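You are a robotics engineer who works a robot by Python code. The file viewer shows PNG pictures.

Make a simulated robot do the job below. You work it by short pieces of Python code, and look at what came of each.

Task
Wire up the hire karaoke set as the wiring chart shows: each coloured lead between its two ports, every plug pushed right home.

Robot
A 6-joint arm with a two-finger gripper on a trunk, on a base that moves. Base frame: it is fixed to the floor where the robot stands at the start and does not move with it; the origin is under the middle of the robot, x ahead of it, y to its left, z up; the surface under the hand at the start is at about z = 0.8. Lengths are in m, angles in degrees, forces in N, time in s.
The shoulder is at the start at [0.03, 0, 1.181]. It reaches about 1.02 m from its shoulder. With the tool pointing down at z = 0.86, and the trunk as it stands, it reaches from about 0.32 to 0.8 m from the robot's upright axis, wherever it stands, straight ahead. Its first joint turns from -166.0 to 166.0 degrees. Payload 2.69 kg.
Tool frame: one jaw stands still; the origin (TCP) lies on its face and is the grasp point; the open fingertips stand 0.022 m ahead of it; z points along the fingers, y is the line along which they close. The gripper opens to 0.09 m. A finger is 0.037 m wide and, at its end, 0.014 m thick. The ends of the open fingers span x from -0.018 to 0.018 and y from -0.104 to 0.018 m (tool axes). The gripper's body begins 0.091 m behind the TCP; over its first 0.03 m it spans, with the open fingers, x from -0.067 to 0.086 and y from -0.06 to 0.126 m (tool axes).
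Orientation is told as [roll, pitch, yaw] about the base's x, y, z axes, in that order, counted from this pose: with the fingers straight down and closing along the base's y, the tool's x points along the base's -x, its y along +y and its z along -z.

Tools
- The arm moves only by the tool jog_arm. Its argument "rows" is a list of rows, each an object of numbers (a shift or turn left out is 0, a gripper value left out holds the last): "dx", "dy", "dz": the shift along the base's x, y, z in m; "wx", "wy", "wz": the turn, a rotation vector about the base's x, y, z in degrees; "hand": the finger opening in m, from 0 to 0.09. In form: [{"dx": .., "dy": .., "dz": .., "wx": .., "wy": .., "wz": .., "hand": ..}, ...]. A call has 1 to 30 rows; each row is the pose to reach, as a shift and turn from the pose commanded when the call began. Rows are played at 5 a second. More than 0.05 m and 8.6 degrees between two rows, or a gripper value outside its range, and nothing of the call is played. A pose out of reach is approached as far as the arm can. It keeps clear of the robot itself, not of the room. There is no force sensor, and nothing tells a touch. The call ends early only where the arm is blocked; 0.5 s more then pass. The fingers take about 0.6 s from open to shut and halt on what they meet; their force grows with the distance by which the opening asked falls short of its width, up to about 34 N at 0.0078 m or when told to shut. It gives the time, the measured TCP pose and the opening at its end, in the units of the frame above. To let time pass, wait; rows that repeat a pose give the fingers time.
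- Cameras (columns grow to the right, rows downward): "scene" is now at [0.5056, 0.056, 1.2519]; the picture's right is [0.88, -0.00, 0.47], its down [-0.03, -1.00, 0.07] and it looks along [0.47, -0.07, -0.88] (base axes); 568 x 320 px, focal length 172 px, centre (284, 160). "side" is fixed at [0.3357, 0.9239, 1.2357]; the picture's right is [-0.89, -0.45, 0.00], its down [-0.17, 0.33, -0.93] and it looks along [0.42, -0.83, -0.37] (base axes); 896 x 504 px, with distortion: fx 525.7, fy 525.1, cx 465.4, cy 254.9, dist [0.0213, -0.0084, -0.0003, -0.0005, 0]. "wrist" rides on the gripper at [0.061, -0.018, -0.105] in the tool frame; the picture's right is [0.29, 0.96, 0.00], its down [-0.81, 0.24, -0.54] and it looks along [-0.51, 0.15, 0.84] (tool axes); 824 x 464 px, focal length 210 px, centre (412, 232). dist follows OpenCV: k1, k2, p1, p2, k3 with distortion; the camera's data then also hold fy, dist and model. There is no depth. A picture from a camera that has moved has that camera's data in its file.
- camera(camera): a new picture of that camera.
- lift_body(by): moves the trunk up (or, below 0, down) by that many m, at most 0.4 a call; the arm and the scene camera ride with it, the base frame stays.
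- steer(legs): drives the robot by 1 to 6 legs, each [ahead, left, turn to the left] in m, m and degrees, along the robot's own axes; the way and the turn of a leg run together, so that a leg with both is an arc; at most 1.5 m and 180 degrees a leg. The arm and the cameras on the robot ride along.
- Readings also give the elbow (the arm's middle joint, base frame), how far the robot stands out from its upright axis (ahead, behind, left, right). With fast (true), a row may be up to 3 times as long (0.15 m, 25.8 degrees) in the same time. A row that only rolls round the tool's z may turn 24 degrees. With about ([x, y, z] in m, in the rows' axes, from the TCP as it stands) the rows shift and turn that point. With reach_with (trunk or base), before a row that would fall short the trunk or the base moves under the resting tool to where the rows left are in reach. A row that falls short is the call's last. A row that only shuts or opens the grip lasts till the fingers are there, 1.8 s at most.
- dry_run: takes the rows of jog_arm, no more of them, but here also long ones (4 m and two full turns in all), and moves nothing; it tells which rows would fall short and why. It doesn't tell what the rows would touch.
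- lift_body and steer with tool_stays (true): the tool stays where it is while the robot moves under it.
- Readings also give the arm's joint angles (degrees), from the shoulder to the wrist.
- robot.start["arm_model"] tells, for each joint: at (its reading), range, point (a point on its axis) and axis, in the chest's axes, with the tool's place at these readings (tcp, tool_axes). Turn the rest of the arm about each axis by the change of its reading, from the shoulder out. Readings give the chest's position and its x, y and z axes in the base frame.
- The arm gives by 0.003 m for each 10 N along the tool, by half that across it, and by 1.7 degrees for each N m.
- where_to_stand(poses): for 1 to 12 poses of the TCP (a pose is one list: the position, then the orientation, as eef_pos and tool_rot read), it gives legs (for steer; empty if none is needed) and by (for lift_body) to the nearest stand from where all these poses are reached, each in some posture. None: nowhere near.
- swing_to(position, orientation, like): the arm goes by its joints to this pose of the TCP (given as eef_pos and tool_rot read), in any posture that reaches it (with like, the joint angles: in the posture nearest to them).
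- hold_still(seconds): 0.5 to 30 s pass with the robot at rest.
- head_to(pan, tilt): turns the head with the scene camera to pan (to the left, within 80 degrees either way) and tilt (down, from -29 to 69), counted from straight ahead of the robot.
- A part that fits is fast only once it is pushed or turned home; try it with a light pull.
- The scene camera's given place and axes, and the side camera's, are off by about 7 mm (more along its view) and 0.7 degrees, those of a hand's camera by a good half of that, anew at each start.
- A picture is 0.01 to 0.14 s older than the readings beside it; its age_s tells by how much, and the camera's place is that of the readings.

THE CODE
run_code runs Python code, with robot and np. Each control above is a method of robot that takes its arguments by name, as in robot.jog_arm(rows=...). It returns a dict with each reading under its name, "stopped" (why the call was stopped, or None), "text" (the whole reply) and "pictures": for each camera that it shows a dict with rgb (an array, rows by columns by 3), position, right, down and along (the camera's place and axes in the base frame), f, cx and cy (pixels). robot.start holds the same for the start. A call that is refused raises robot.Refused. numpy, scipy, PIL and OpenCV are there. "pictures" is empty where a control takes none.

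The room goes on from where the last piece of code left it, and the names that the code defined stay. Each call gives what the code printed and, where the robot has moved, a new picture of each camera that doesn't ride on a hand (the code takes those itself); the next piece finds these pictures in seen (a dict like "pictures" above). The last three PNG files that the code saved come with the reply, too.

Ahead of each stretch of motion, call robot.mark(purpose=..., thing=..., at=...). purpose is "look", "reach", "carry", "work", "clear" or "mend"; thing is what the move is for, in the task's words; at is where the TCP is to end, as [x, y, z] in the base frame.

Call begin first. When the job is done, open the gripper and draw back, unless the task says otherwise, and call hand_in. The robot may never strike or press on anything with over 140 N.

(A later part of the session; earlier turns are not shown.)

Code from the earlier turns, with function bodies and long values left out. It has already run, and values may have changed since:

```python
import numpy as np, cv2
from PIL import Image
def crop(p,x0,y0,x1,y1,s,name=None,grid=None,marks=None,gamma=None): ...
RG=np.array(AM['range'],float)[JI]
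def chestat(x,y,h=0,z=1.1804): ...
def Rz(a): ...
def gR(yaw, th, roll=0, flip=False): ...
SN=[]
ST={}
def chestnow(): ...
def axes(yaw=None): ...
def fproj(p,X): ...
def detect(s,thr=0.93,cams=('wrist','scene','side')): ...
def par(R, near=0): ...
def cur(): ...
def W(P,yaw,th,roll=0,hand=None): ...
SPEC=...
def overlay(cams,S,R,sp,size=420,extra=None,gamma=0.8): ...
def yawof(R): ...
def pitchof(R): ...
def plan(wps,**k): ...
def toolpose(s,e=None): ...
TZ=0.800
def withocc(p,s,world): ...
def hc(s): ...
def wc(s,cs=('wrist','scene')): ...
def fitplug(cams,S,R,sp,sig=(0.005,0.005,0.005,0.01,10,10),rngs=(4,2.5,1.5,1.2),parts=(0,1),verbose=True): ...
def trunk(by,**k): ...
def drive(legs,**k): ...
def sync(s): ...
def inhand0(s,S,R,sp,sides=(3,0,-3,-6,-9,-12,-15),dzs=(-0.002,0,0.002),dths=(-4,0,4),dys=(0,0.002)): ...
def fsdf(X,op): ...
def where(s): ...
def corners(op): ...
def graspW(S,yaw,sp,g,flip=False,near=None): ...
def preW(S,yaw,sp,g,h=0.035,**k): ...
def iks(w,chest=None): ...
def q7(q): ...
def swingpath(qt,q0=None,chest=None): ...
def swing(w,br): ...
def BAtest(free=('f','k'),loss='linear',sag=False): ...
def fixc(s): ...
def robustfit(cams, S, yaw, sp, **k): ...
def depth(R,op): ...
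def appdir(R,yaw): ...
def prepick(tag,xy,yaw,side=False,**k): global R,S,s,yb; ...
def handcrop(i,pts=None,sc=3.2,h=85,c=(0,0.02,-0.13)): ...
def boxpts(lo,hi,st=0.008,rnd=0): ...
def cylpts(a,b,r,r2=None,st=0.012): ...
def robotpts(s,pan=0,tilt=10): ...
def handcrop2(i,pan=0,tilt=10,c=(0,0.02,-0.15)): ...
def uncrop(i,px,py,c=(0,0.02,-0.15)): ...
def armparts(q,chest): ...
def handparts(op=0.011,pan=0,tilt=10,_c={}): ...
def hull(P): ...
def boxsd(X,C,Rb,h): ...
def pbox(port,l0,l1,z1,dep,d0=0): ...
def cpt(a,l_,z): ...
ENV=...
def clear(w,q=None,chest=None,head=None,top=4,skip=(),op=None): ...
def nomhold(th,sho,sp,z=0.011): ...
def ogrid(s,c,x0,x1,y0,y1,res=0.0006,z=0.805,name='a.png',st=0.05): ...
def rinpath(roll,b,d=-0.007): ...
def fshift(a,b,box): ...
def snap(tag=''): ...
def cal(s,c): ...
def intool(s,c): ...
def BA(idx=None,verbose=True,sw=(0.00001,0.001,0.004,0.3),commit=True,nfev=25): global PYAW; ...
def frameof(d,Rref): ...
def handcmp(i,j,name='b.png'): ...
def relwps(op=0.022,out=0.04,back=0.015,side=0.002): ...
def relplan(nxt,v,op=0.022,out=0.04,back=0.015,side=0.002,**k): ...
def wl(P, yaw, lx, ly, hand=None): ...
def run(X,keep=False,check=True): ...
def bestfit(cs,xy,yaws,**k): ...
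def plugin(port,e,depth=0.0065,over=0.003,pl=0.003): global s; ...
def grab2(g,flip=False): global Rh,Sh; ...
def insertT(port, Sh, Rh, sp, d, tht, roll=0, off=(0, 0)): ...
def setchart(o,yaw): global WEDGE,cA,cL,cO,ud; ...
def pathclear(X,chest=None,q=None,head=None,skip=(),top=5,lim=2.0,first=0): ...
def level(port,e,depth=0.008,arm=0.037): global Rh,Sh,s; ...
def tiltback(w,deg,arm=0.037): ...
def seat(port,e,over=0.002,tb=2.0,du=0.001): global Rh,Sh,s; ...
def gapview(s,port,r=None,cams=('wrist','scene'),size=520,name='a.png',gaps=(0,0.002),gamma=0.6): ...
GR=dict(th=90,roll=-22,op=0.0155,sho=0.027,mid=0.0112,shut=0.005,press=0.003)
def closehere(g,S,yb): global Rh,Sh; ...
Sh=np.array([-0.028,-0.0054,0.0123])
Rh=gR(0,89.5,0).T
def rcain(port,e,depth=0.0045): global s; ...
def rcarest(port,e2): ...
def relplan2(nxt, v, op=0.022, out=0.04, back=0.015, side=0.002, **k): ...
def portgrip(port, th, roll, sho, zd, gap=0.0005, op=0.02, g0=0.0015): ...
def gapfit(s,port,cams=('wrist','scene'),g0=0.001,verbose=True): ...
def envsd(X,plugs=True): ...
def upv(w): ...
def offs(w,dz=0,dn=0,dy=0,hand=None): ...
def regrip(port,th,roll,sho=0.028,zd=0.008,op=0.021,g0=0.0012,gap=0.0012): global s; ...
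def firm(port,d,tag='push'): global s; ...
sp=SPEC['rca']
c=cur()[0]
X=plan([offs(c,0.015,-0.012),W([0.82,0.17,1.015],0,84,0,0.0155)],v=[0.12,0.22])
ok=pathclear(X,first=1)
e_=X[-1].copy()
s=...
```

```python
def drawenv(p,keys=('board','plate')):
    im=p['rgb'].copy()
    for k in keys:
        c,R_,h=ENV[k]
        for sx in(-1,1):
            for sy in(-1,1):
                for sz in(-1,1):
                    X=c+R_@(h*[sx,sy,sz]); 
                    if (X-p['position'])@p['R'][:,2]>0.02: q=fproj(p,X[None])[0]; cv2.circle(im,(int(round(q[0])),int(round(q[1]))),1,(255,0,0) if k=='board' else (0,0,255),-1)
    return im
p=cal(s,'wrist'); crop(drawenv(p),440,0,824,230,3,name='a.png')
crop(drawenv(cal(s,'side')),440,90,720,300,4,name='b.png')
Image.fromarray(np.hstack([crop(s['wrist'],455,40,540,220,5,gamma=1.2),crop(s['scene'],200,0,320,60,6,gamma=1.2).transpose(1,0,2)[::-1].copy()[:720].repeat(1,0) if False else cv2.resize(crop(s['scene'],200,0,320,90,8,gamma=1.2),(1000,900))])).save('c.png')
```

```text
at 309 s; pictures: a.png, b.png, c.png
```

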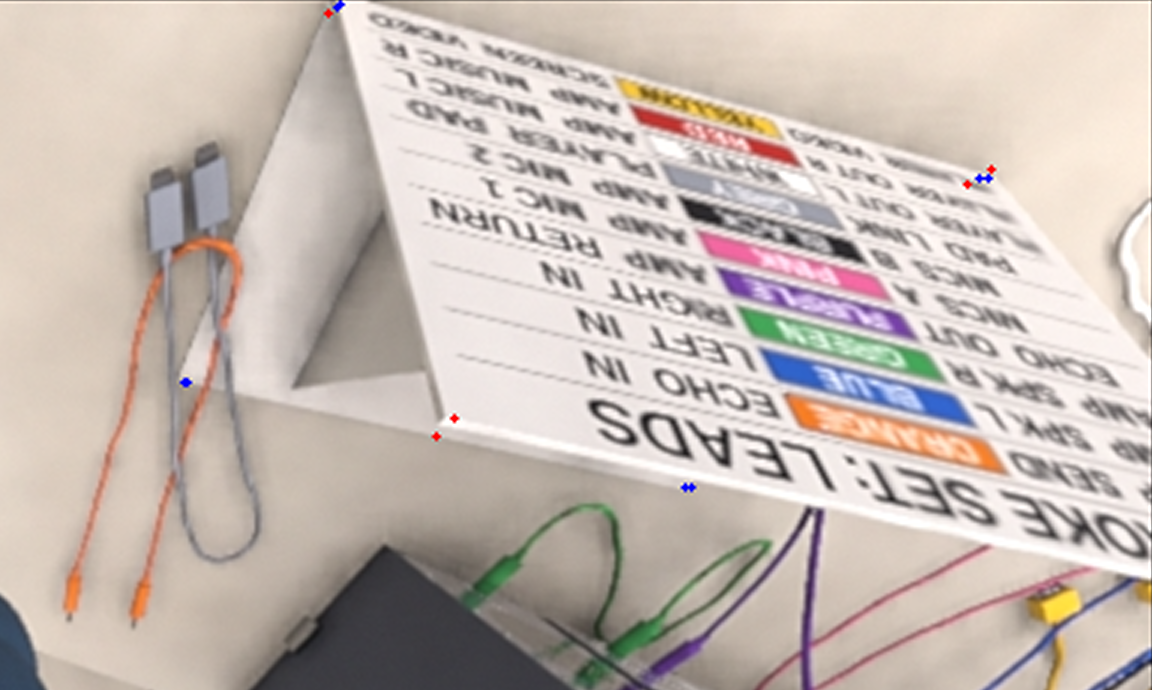

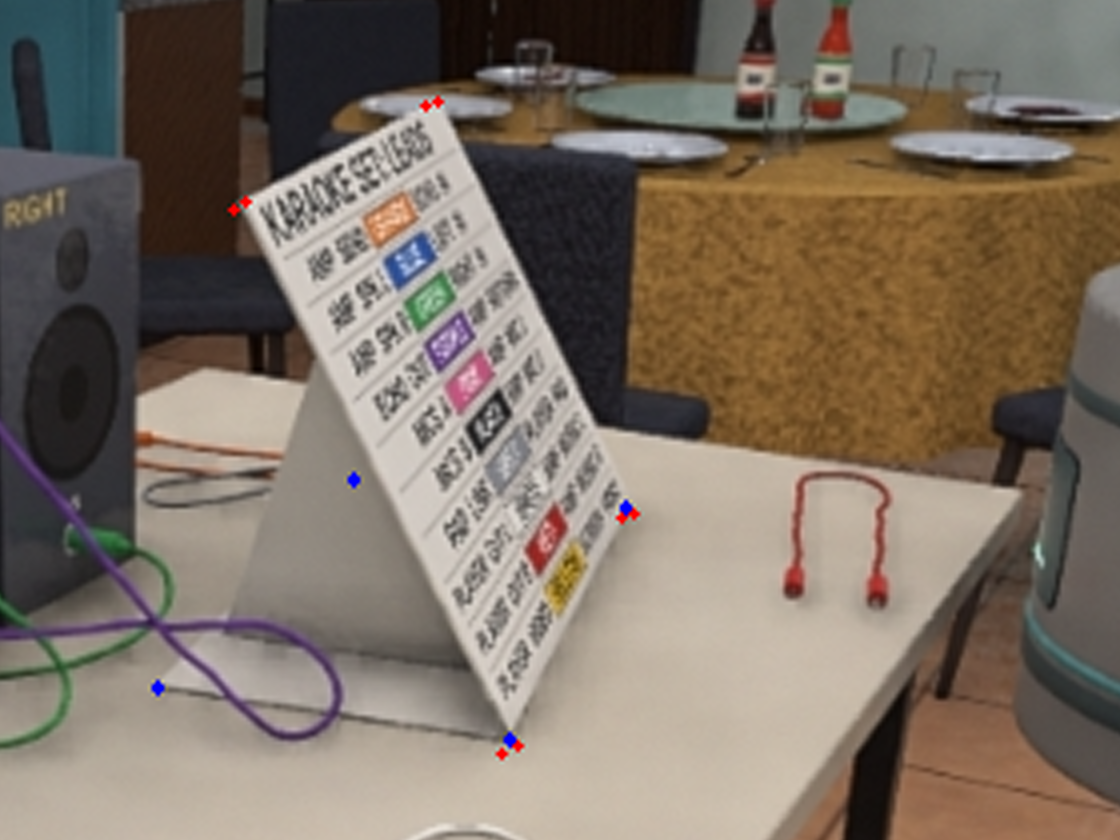

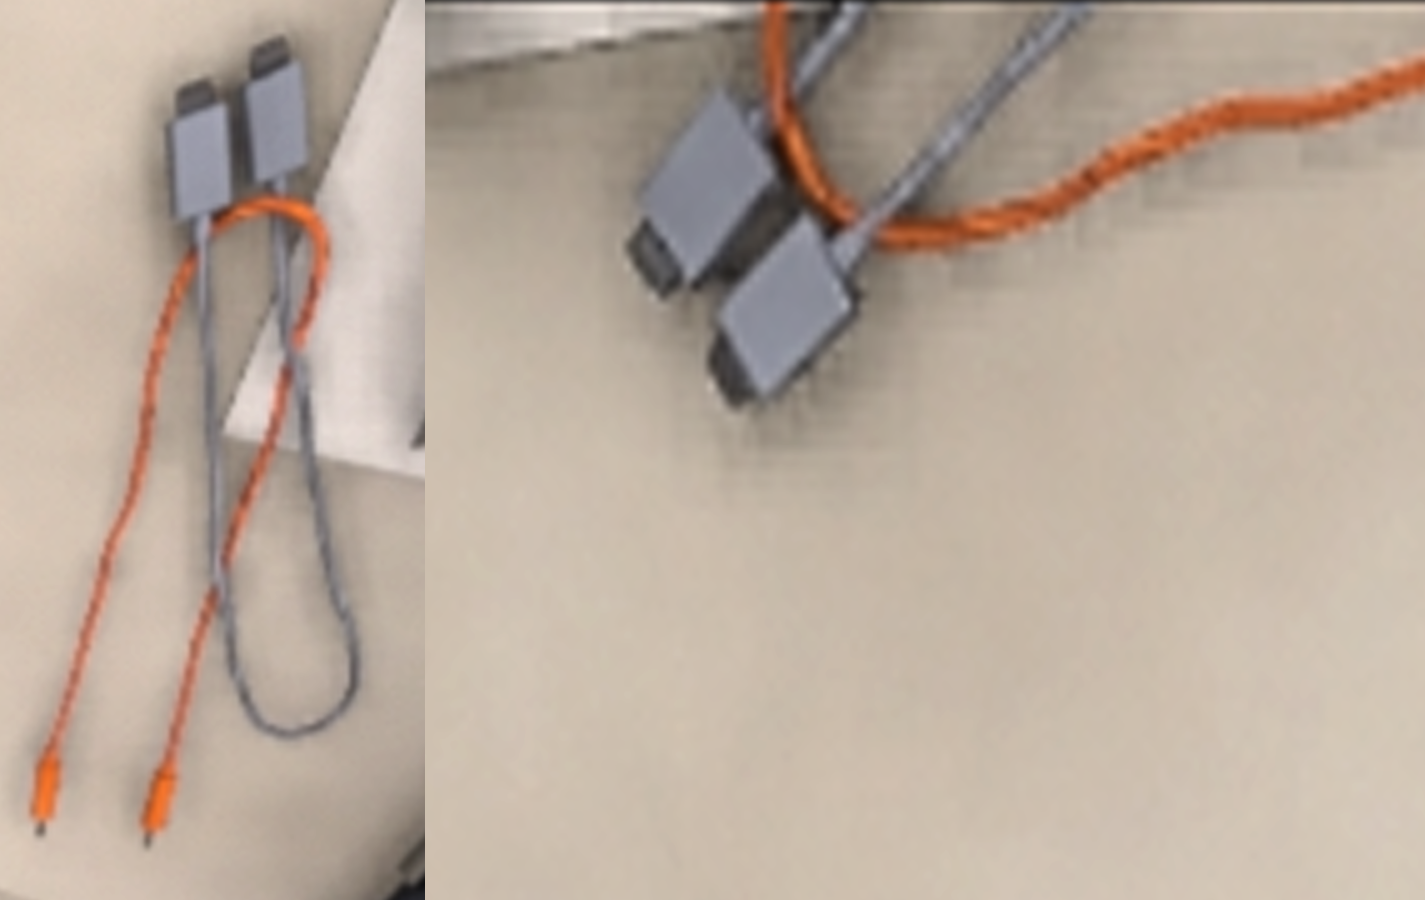

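```python
sp=SPEC['rca']; GO=dict(GR,th=82)
S,R=bestfit([withocc(cal(s,'wrist'),s,True)],(1.014,-0.441),(10,18),ds=(0,0.003,-0.003)); yb=yawof(R)
S=np.array([1.014,-0.441,0.806]); yb=16
A,G,R_=graspW(S,yb,sp,GO,near=0); pre=preW(S,yb,sp,GO,near=0)
for cz in (1.08,1.11,1.14,1.169):
    ch=(chestnow()[0]*[1,1,0]+[0,0,cz],chestnow()[1]); qs=[z for z in iks(G,ch) if z[4]>0]; print(cz,None if not qs else (clear(G,qs[0],ch,top=2,skip=('table',)),qs[0].round(0)))
ch=(chestnow()[0]+[0,0,-0.06],chestnow()[1]); c=cur()[0]; c[2]-=0.06; ST['cmd']=(c[:3],gR(*c[3:6]))
X=plan([W([0.90,-0.52,0.96],10,82,-18,GO['op']),pre],v=[0.25,0.16]); ST['cmd']=None
ok=pathclear(X,chest=ch)
if ok:
    trunk(-0.06); X=plan([W([0.90,-0.52,0.96],10,82,-18,GO['op']),pre],v=[0.25,0.16])
    if pathclear(X):
        run(X); prepick('orange1 pre',S[:2],yb); Image.fromarray(s['wrist']['rgb']).save('b.png')
```

```text
plug [ 1.0107 -0.4413  0.8061] yaw 16.8 pitch -0.1 [9.4, 9.4, 9.4, 9.2, 9.1]
1.08 ([(17.7, 'fore', 'board'), (69.2, 'fore', 'wedge')], array([ 11.,  78.,  31.,  24.,  75., -33.]))
1.11 ([(19.6, 'fore', 'board'), (69.5, 'fore', 'wedge')], array([ 11.,  82.,  29.,  24.,  74., -34.]))
1.14 ([(20.1, 'fore', 'board'), (69.6, 'fore', 'wedge')], array([ 11.,  86.,  25.,  24.,  74., -34.]))
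1.169 ([(16.8, 'fore', 'board'), (69.0, 'fore', 'wedge')], array([ 11.,  92.,  17.,  24.,  76., -33.]))
rows 12 ok True qmin [ 12.  33.  24.   2.  64. -37.] qmax [ 20.  81.  71.  24.  80. -21.] step [ 1.  6. 10.  4.  4.  4.] end [ 12.  81.  24.  24.  80. -32.] err 0.0
 clear [(29.7, 'mov', 'table', 11), (35.7, 'fore', 'board', 11), (37.5, 'fix', 'table', 11), (73.6, 'head', 'board', 5), (78.3, 'fore', 'wedge', 11)]
t 310.0 P [0.8405, -0.618, 1.1462] rot [-0.1, -6.0, -0.7] w 0.0151 q [20.4, 33.3, 0.0, 69.2, 2.3, 71.6, -21.3] base [0.1894, -0.3891, -1.1] chest z 1.1111 stopped None
rows 12 ok True qmin [ 11.  33.  25.   2.  64. -37.] qmax [ 20.  81.  71.  24.  79. -21.] step [ 1.  6. 10.  4.  4.  4.] end [ 11.  81.  25.  24.  79. -32.] err 0.0
 clear [(29.7, 'mov', 'table', 11), (37.5, 'fix', 'table', 11), (37.7, 'fore', 'board', 11), (73.6, 'head', 'board', 5), (78.6, 'fore', 'wedge', 11)]
t 312.8 P [0.9898, -0.4596, 0.8585] err(n,l,u) mm [-2.1  1.6  0.2] ang err [-0.2 -0.1 -0. ] w 0.0151 q [ 11.  78.  30.  24.  77. -33.] chest z 1.1104
 plug [ 1.0094 -0.4428  0.8081] yaw 18.2 pitch -1.0 scores [17.9, 17.8, 17.8, 17.8, 14.6]
at 313 s; pictures: scene, side, a.png, b.png
```

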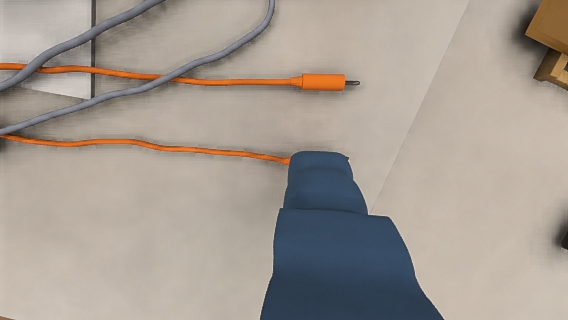

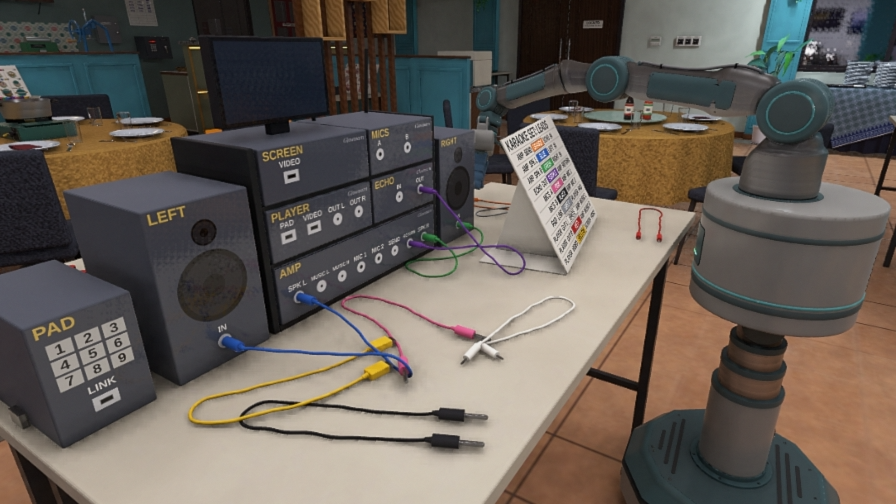

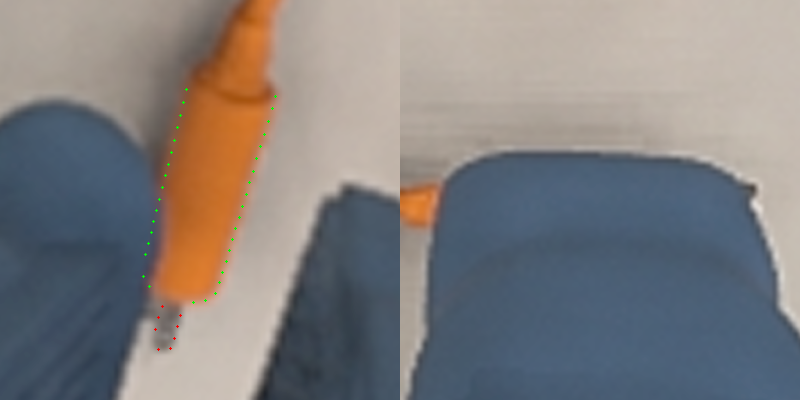

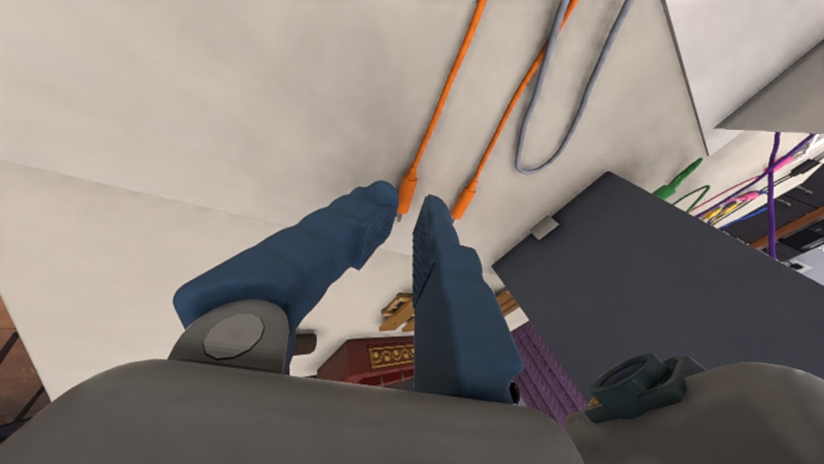

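```python
cs=wc(s)
S1,R1=fitplug(cs,np.array([0.999,-0.381,0.806]),Rz(13),sp,sig=(0.006,0.006,0.005,0.01,3,12)); print(S1,yawof(R1),pitchof(R1))
S1,R1=fitplug(cs,S1,R1,sp,sig=(0.006,0.006,0.005,0.01,3,12)); print(S1,yawof(R1),pitchof(R1))
S2,R2=fitplug(cs,np.r_[S[:2],S1[2]],Rz(yb),sp,sig=(0.006,0.006,0.0003,0.01,1,12)); print(S2,yawof(R2),pitchof(R2))
Image.fromarray(np.vstack([overlay(cs,S1,R1,sp,400),overlay(cs,S2,R2,sp,400)])).save('a.png'); where(s); print(s['e'])
```

```text
fit n [(40, 0), (74, 23)] med res 0.13 sig [0.12 0.09 0.22] [0.  0.6 0.3]
[ 0.999  -0.3831  0.8079] 13.993382535272517 0.9573068641337251
 fit n [(40, 0), (74, 23)] med res 0.13 sig [0.12 0.09 0.22] [0.  0.6 0.3]
[ 0.999  -0.3831  0.8079] 13.9764793672849 1.005665073797445
 fit n [(53, 12), (0, 0)] med res 0.08 sig [0.27 0.16 0.29] [0.  0.7 0.4]
[ 1.0094 -0.4428  0.808 ] 17.92089486040568 -0.35633104431673335
 tool [ 0.9906 -0.4598  0.8593] cmd None par [ 15.9  82.  -22. ] w 0.0151
[0. 0. 0. 0. 0. 0.]
at 313 s; pictures: a.png
```

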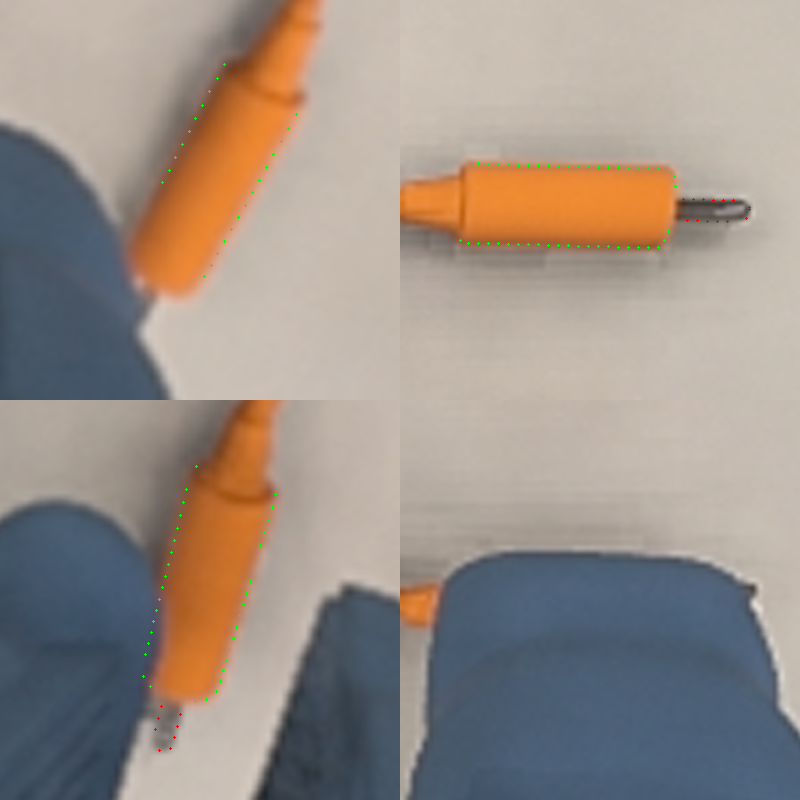

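```python
for i in (65,82):
    x=SN[i]; P_,R_=toolpose(x); a=axes(par(R_)[0])[0]; print(x['tag'],P_.round(4),par(R_).round(1))
    g=P_+a*0.027+axes(par(R_)[0])[1]*(0.007 if i==65 else -0.003); 
    Sx,Rx=robustfit(wc(x),g[:2],par(R_)[0],sp,zs=0.003,ps=2)
print(TZ)
A,G,R_=graspW(S,yb,sp,GO,near=0); print(A.round(4),G.round(4),depth(R_,0.0155)); A9,G9,R9=graspW(S,yb,sp,GR,near=0); print(A9.round(4),G9.round(4),depth(R9,0.0155))
for Gx,Rx in((G,R_),(G9,R9)):
    Gx=Gx.copy(); Gx[2]+=0.003; print('shoulder',(Rx.T@(S-[0,0,0.002]-Gx[:3])*1000).round(1),'rear',(Rx.T@(S-[0,0,0.002]-axes(yb)[0]*0.031-Gx[:3])*1000).round(1))
```

```text
purple1 pre [0.828  0.2662 0.8598] [-88.1  90.3 -22.1]
 plug [0.8382 0.2429 0.8114] yaw -88.1 pitch -1.8 scores [18.8, 8.3, 5.3, 1.1, 0.9]
purple2 regrip [0.7063 0.174  0.8241] [ 14.7  90.2 -22.3]
 plug [0.7332 0.1812 0.8065] yaw 13.1 pitch -1.1 scores [20.4, 13.8, 13.3, 13.3, 0.7]
0.8
[  0.9836  -0.4508   0.8258  18.2161  82.     -22.       0.0155] [  0.9831  -0.4494   0.8195  18.2161  82.     -22.       0.0155] (np.float64(0.022522235370267773), np.float64(0.025505853822485512))
[  0.9833  -0.4501   0.8239  18.2161  90.     -22.       0.0155] [  0.9829  -0.4486   0.8174  18.2161  90.     -22.       0.0155] (np.float64(0.020398044800469323), np.float64(0.023601037977928882))
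shoulder [-24.7  -8.   18.1] rear [ 6.  -8.  13.8]
shoulder [-27.   -8.   12.2] rear [ 4.  -8.  12.2]
at 313 s; pictures: none, as the robot has not moved
```

```python
for th in (82,84,85,86,88,90):
    A,G,R_=graspW(S,yb,sp,dict(GR,th=th,sho=0.028),near=0); G[2]+=0.004; out=[]
    for d in ((0,0,0),(0.012,0,0),(0.012,-0.025,0),(0.012,-0.025,-0.02)):
        ch=(chestnow()[0]+d,chestnow()[1]); qs=[z for z in iks(G,ch) if z[4]>0]; out.append(None if not qs else (clear(G,qs[0],ch,top=1,skip=('table',))[0][0],int(qs[0][2])))
    print(th,out)
print(RG)
```

```text
82 [(26.9, 32), (36.7, 40), (44.8, 42), (42.4, 43)]
84 [(14.7, 24), (29.6, 35), (39.4, 38), (37.1, 39)]
85 [(9.8, 18), (25.2, 32), (35.1, 36), (32.5, 37)]
86 [None, (19.7, 29), (30.5, 33), (27.4, 34)]
88 [None, (8.0, 20), (19.4, 26), (17.7, 28)]
90 [None, None, (6.8, 11), (8.0, 17)]
[[-164.  164.]
 [ -84.  118.]
 [   2.  147.]
 [-164.  164.]
 [-115.  115.]
 [-172.  172.]]
at 313 s; pictures: none, as the robot has not moved
```

```python
GO=dict(GR,th=84,sho=0.0275); TZ=0.8014
robot.mark(purpose='reach',thing='orange lead, first plug',at=[float(v) for v in graspW(S,yb,sp,GO,near=0)[1][:3]])
try: r=grab2(GO)
finally: TZ=0.8
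s=snap('orange1 closed'); where(s); print((Sh*1000).round(1)); Sh_,Rh_=inhand0(s,Sh,Rh,sp,sides=(3,0,-3,-6),dzs=(-0.002,0,0.002))
Image.fromarray(overlay(hc(s),Sh_,Rh_,sp,420)).save('a.png'); Image.fromarray(s['wrist']['rgb']).save('b.png')
```

```text
t 320.1 P [0.9847, -0.4516, 0.8226] err(n,l,u) mm [ 2.1 -1.5  2.2] ang err [ 0.3 -0.  -0.2] w 0.0065 q [ 11.  85.  21.  22.  81. -34.] chest z 1.1115
 tool [ 0.9847 -0.4516  0.8227] cmd [ 0.9828 -0.4499  0.8204] par [ 18.5  83.9 -22.2] w 0.0065
[-24.6  -5.6  16.3]
 scores [21.9, 21.9, 21.9]
 fit n [(35, 13), (0, 12)] med res 0.19 sig [0.16 0.13 0.2 ] [0.  0.8 0.6]
 in hand S [-25.4  -6.3  17.4] theta 85.4 side -3.7 tip [-38.7  -7.1  18.4]
at 320 s; pictures: scene, side, a.png, b.png
```

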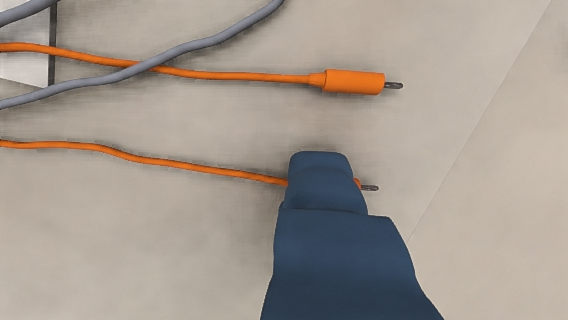

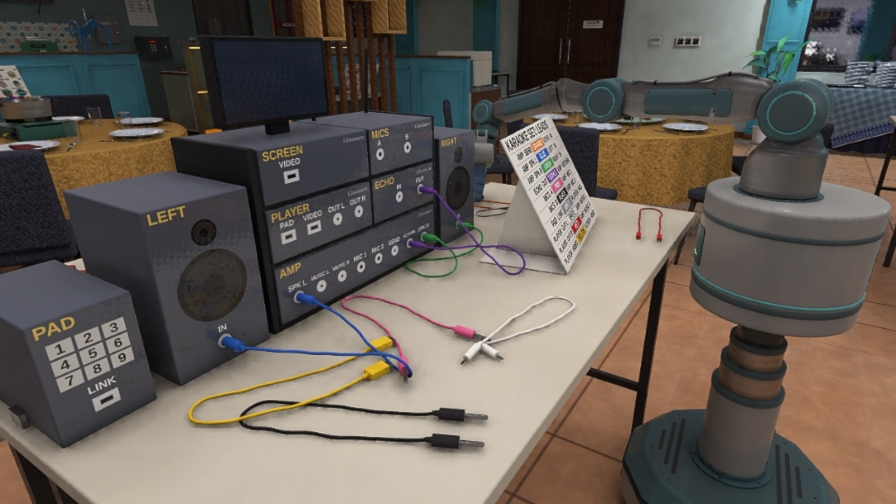

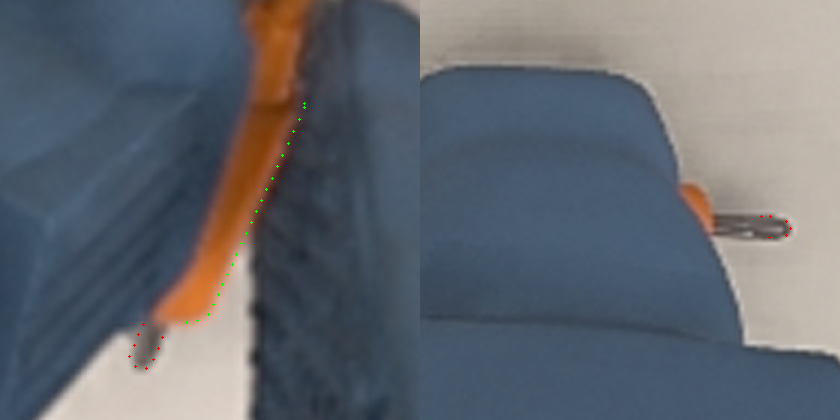

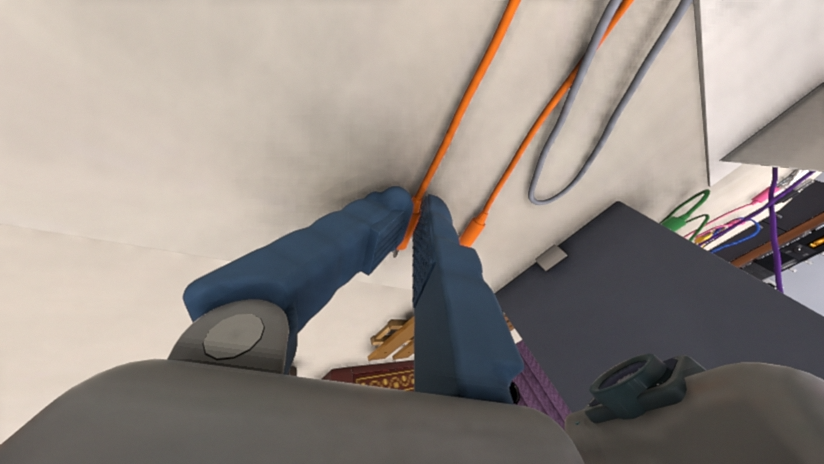

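```python
Sh,Rh=Sh_,Rh_
robot.mark(purpose='carry',thing='orange lead to AMP SEND',at=[0.87,0.095,0.86])
c=cur()[0]; w1=c.copy(); w1[:3]+=[-0.006,-0.004,0.018]; w2=W([0.945,-0.475,0.90],14,80,-18)
X=plan([w1,w2],v=[0.05,0.12])
if pathclear(X,skip=('table',)):
    run(X); s=snap('orange1 lifted'); where(s); Sh_,Rh_=inhand0(s,Sh,Rh,sp,sides=(3,0,-3),dzs=(-0.002,0,0.002))
    Image.fromarray(overlay(hc(s),Sh_,Rh_,sp,420)).save('a.png'); Image.fromarray(s['wrist']['rgb']).save('b.png')
```

```text
rows 8 ok True qmin [ 11.  61.  21.  22.  61. -38.] qmax [ 13.  85.  59.  23.  81. -34.] step [0. 6. 9. 0. 5. 1.] end [ 13.  61.  59.  23.  61. -38.] err 0.0
 clear [(13.3, 'fore', 'board', 0), (70.3, 'fore', 'wedge', 0), (96.1, 'head', 'board', 7), (117.4, 'upper', 'board', 0), (122.5, 'upper', 'wedge', 0)]
t 322.5 P [0.9455, -0.4773, 0.8989] err(n,l,u) mm [ 0.7 -2.2 -1.1] ang err [ 0.3 -0.1  0.1] w 0.0065 q [ 13.  60.  60.  24.  61. -38.] chest z 1.1114
 tool [ 0.945  -0.4767  0.8989] cmd None par [ 14.3  79.9 -18. ] w 0.0065
 scores [22.7, 22.7, 22.5]
 fit n [(35, 14), (0, 12)] med res 0.14 sig [0.15 0.11 0.17] [0.  0.7 0.5]
 in hand S [-25.3  -6.3  17.2] theta 85.3 side -3.4 tip [-38.6  -7.1  18.3]
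at 323 s; pictures: scene, side, a.png, b.png
```

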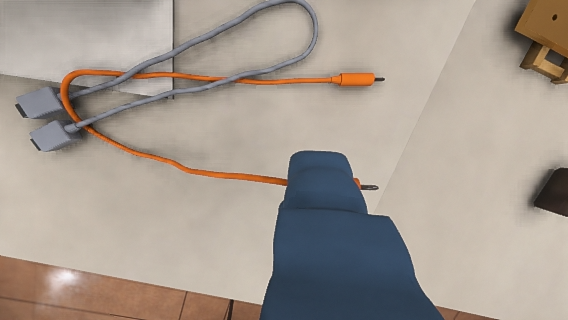

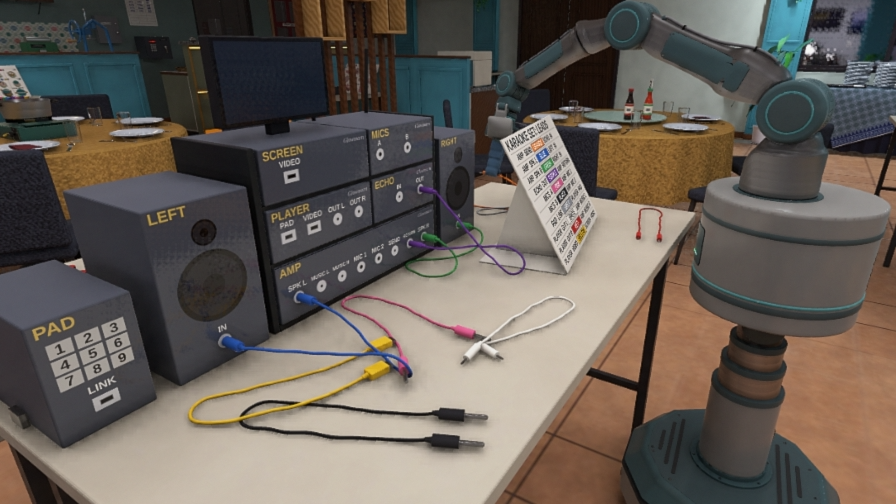

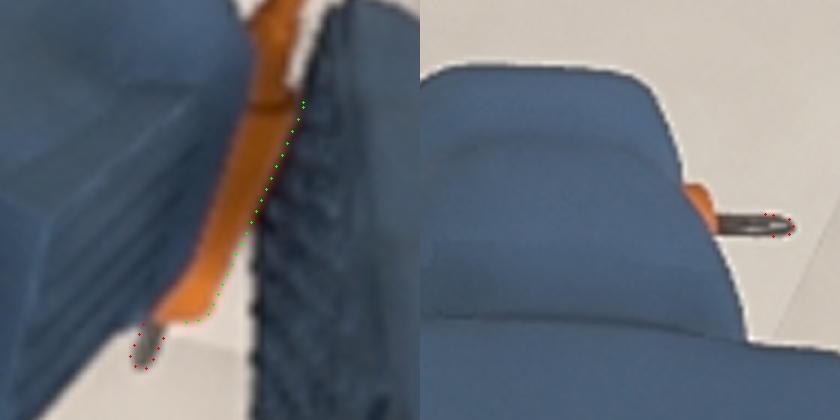

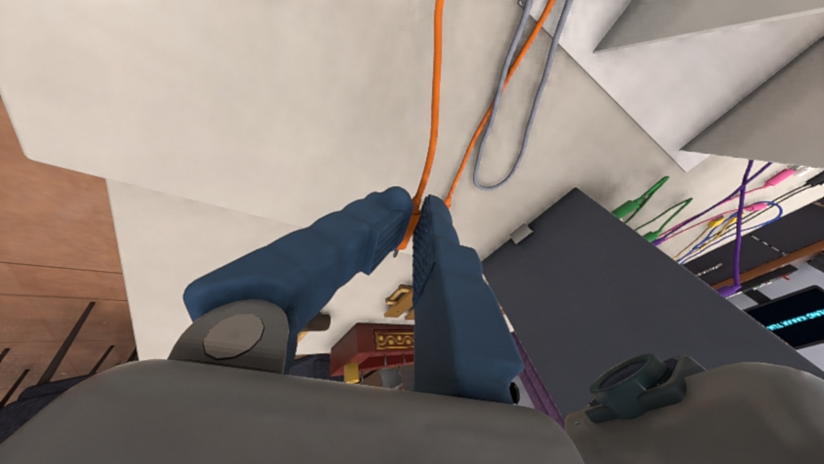

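```python
Sh,Rh=Sh_,Rh_
X=plan([W([0.86,-0.52,1.03],8,72,-8),W([0.82,-0.53,1.22],5,58,0)],v=[0.18,0.16])
if pathclear(X):
    run(X); s=snap('orange mid'); where(s); Image.fromarray(s['wrist']['rgb']).save('b.png'); crop(s['scene'],60,0,360,200,4,name='a.png')
```

```text
rows 13 ok True qmin [ 13.  12.  60.  18.  43. -39.] qmax [ 17.  60.  96.  24.  61. -33.] step [1. 6. 7. 1. 4. 1.] end [ 17.  12.  96.  18.  44. -33.] err 0.0
 clear [(40.1, 'head', 'board', 4), (78.5, 'fix', 'board', 5), (80.9, 'mov', 'table', 0), (82.5, 'fix', 'table', 0), (83.9, 'head', 'wedge', 6)]
t 325.6 P [0.8187, -0.5302, 1.2196] err(n,l,u) mm [-1.3 -0.3 -0.4] ang err [-0.1 -0.1 -0.1] w 0.0065 q [ 17.  12.  96.  18.  44. -33.] chest z 1.1107
 tool [ 0.8182 -0.5299  1.2198] cmd None par [ 4.8 58.  -0.1] w 0.0065
at 326 s; pictures: scene, side, b.png, a.png
```

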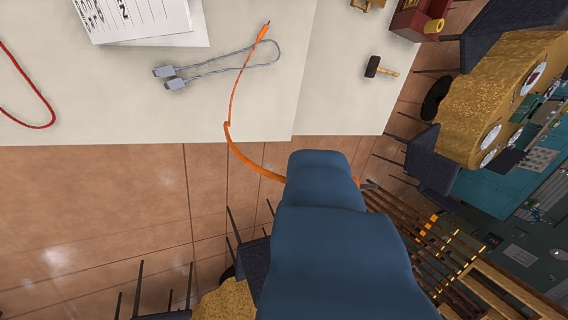

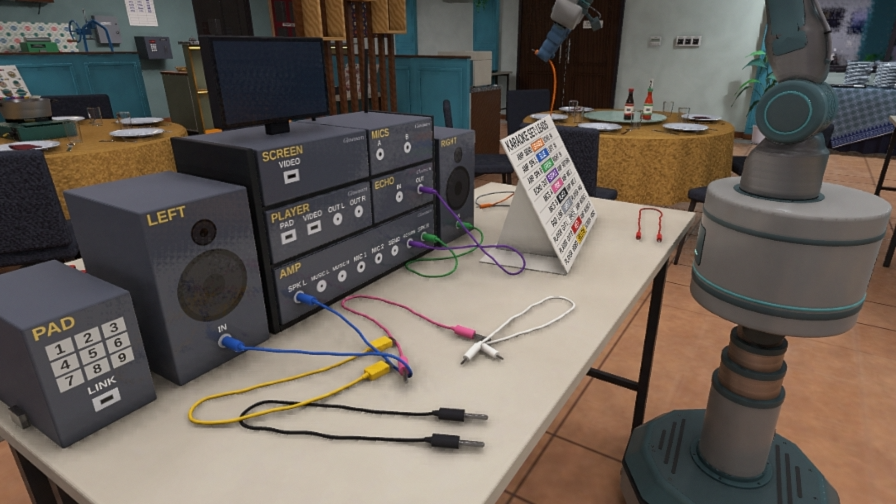

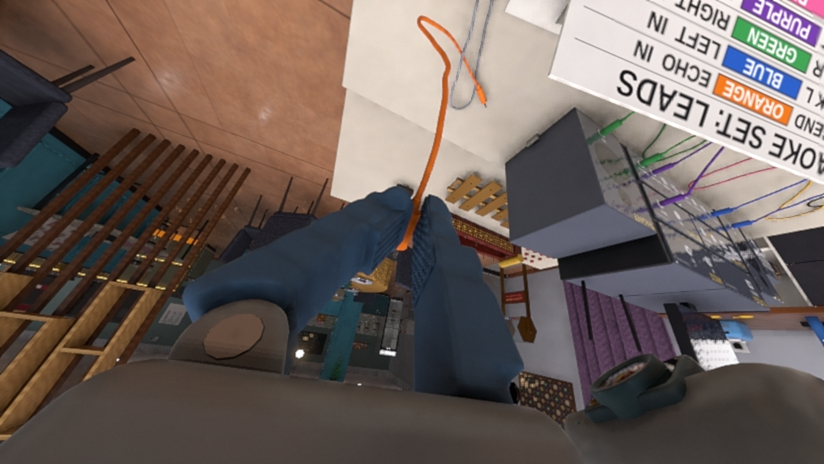

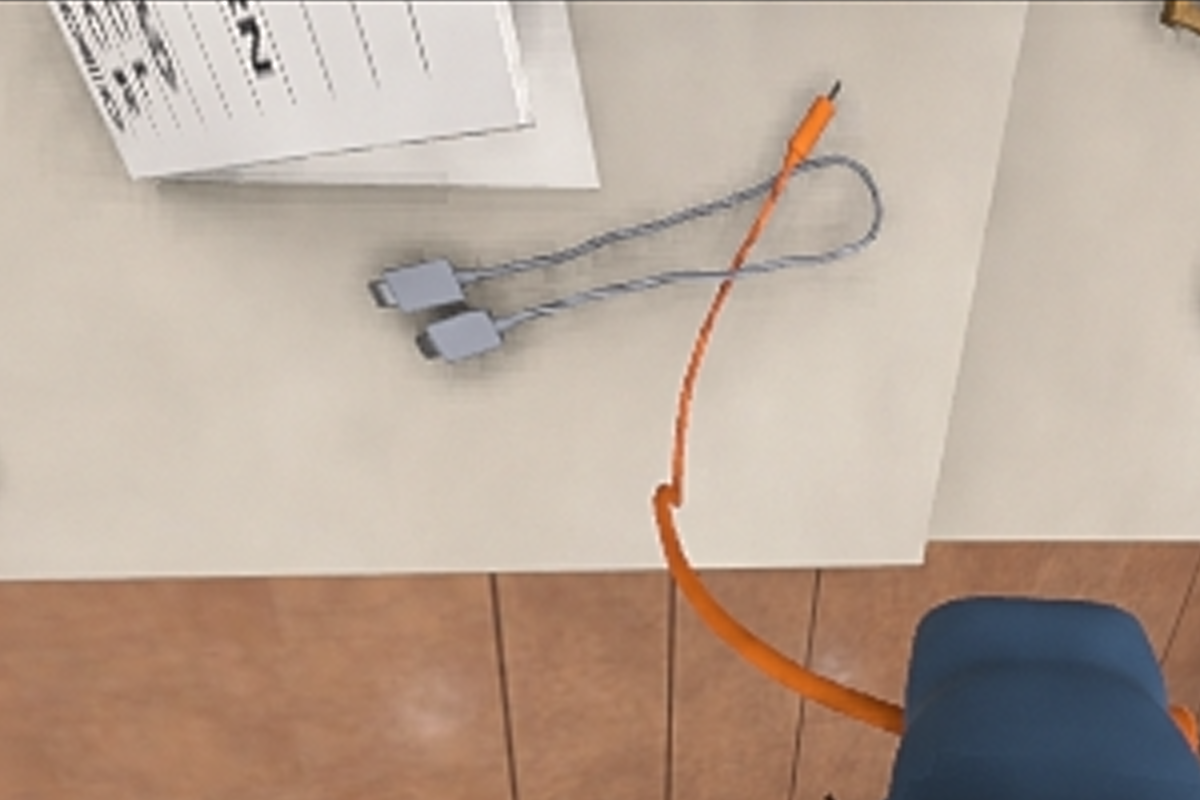

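```python
X=plan([W([0.80,-0.56,1.40],0,44,0),W([0.82,-0.53,1.60],-5,26,0)],v=[0.14,0.16])
if pathclear(X):
    run(X); s=snap('orange high'); where(s); Image.fromarray(s['wrist']['rgb']).save('b.png')
```

```text
rows 16 ok True qmin [ 17.   3.  59.  15.  44. -33.] qmax [ 22.  12.  96.  21.  52. -15.] step [1. 1. 4. 1. 1. 3.] end [ 17.   6.  59.  15.  52. -15.] err 0.0
 clear [(116.5, 'head', 'wedge', 0), (143.3, 'body', 'wedge', 0), (147.2, 'fix', 'wedge', 0), (151.6, 'teal', 'wedge', 0), (157.2, 'fix', 'board', 0)]
t 329.8 P [0.8212, -0.5293, 1.6012] err(n,l,u) mm [1.1 0.8 1.2] ang err [ 0.1  0.1 -0.1] w 0.006 q [ 17.   6.  59.  15.  53. -15.] chest z 1.1101
 tool [ 0.8207 -0.5295  1.6013] cmd None par [-4.9 26.  -0.1] w 0.006
at 331 s; pictures: scene, side, b.png
```

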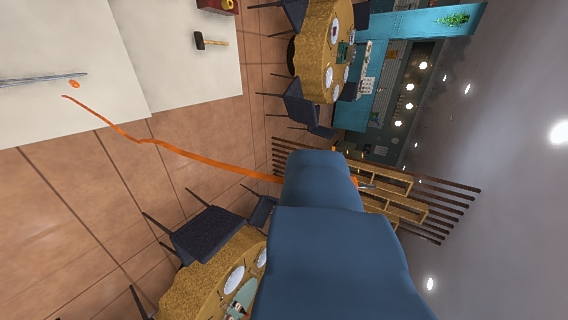

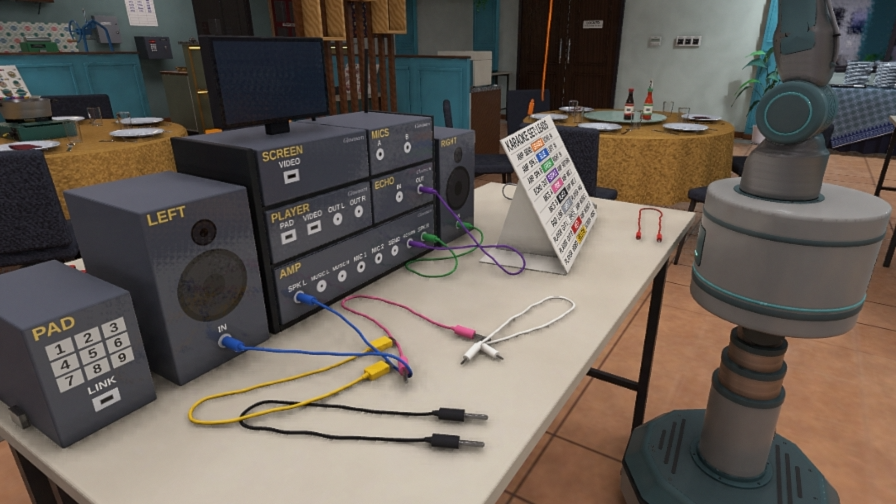

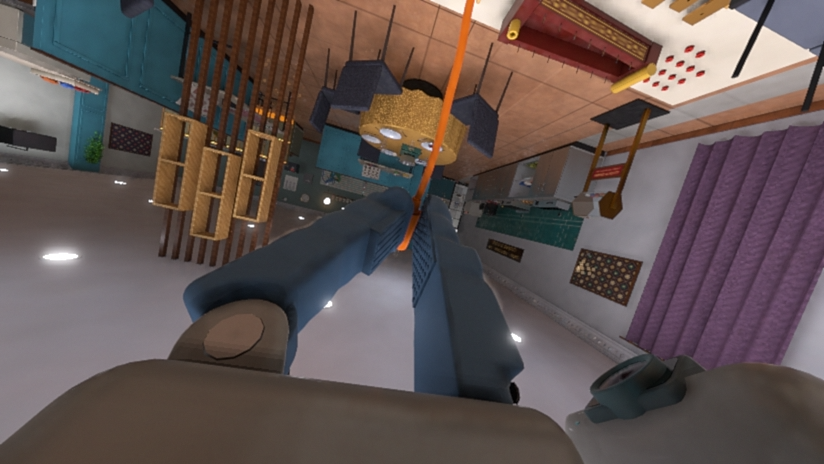

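```python
s=snap('orange high2')
Image.fromarray(np.hstack([crop(s['scene'],0,30,160,170,5),crop(s['side'],480,100,640,240,5)])).save('a.png')
ogrid(s,'scene',0.5,1.1,-0.7,-0.3,res=0.0008,name='b.png')
Sh_,Rh_=inhand0(s,Sh,Rh,sp,sides=(3,0,-3),dzs=(-0.002,0,0.002)); Image.fromarray(overlay(hc(s),Sh_,Rh_,sp,420)).save('c.png')
```

```text
scores [10.4, 9.4, 9.2]
 fit n [(37, 9), (0, 8)] med res 0.06 sig [0.19 0.12 0.2 ] [0.  1.  0.7]
 in hand S [-24.8  -6.1  15.5] theta 88.5 side -2.7 tip [-38.2  -6.7  15.8]
at 334 s; pictures: a.png, b.png, c.png
```

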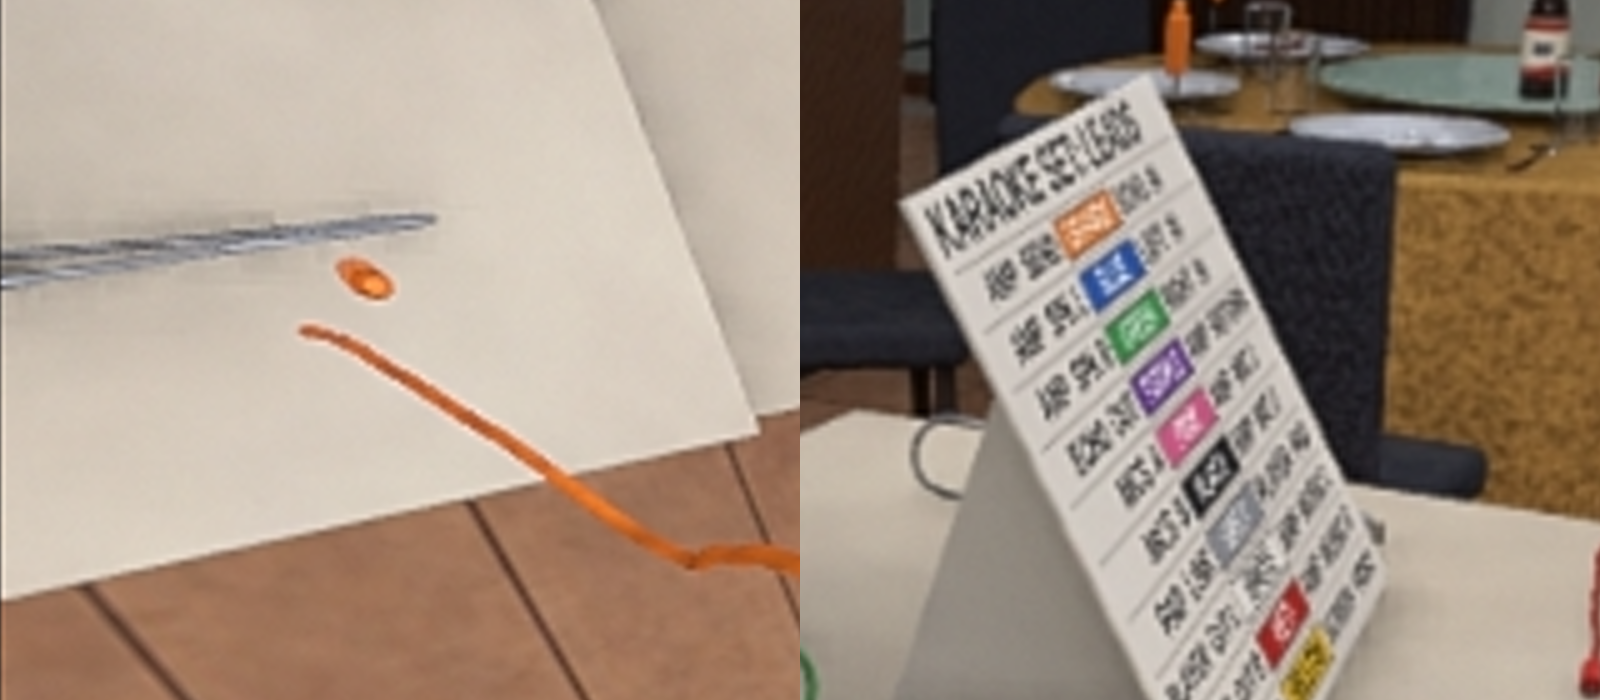

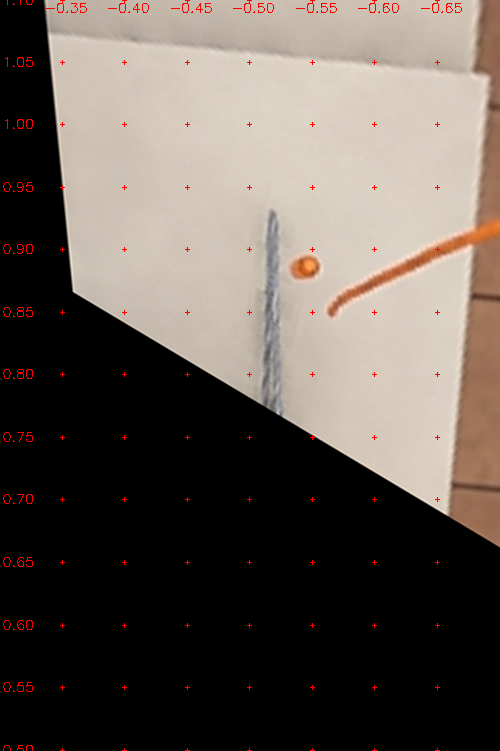

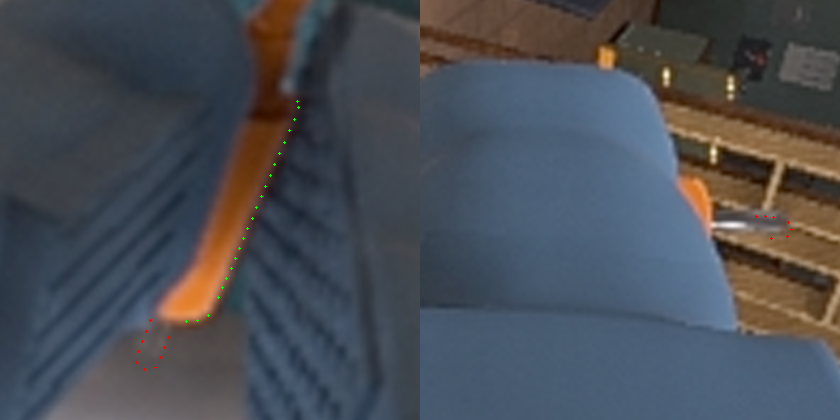

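```python
X=plan([W([0.845,-0.545,1.645],-5,26,0)],v=0.07,ta=0.8)
if pathclear(X):
    run(X)
    x,y,h=ST['r']['robot x, y, heading']; d=Rz(-h)[:2,:2]@np.array([0.176-x,0.33-y]); print(d)
    drive([[float(d[0]),float(d[1]),0.0]])
    s=snap('orange drv'); where(s); Image.fromarray(s['wrist']['rgb']).save('b.png')
```

```text
rows 8 ok True qmin [ 17.   6.  33.  14.  53. -15.] qmax [ 18.  18.  59.  15.  66. -12.] step [0. 3. 6. 0. 3. 1.] end [ 18.  18.  33.  14.  66. -12.] err 0.0
 clear [(245.3, 'mov', 'wedge', 0), (247.4, 'fix', 'wedge', 0), (285.9, 'head', 'wedge', 0), (295.3, 'upper', 'table', 7), (315.9, 'body', 'wedge', 0)]
t 338.0 P [0.8448, -0.5466, 1.6426] err(n,l,u) mm [-0.  -1.6 -2.4] ang err [ 0.1  0.1 -0.1] w 0.006 q [ 18.  18.  34.  14.  66. -12.] chest z 1.1089
[-0.0273  0.7187]
t 342.3 P [0.8271, 0.1853, 1.6439] rot [0.2, -64.0, -4.6] w 0.006 q [18.1, 17.7, 0.0, 33.5, 14.0, 66.0, -12.0] base [0.1758, 0.3372, -0.4] chest z 1.1089 stopped None
 tool [0.8273 0.1856 1.6436] cmd None par [-4.3 26.  -0.1] w 0.006
at 343 s; pictures: scene, side, b.png
```

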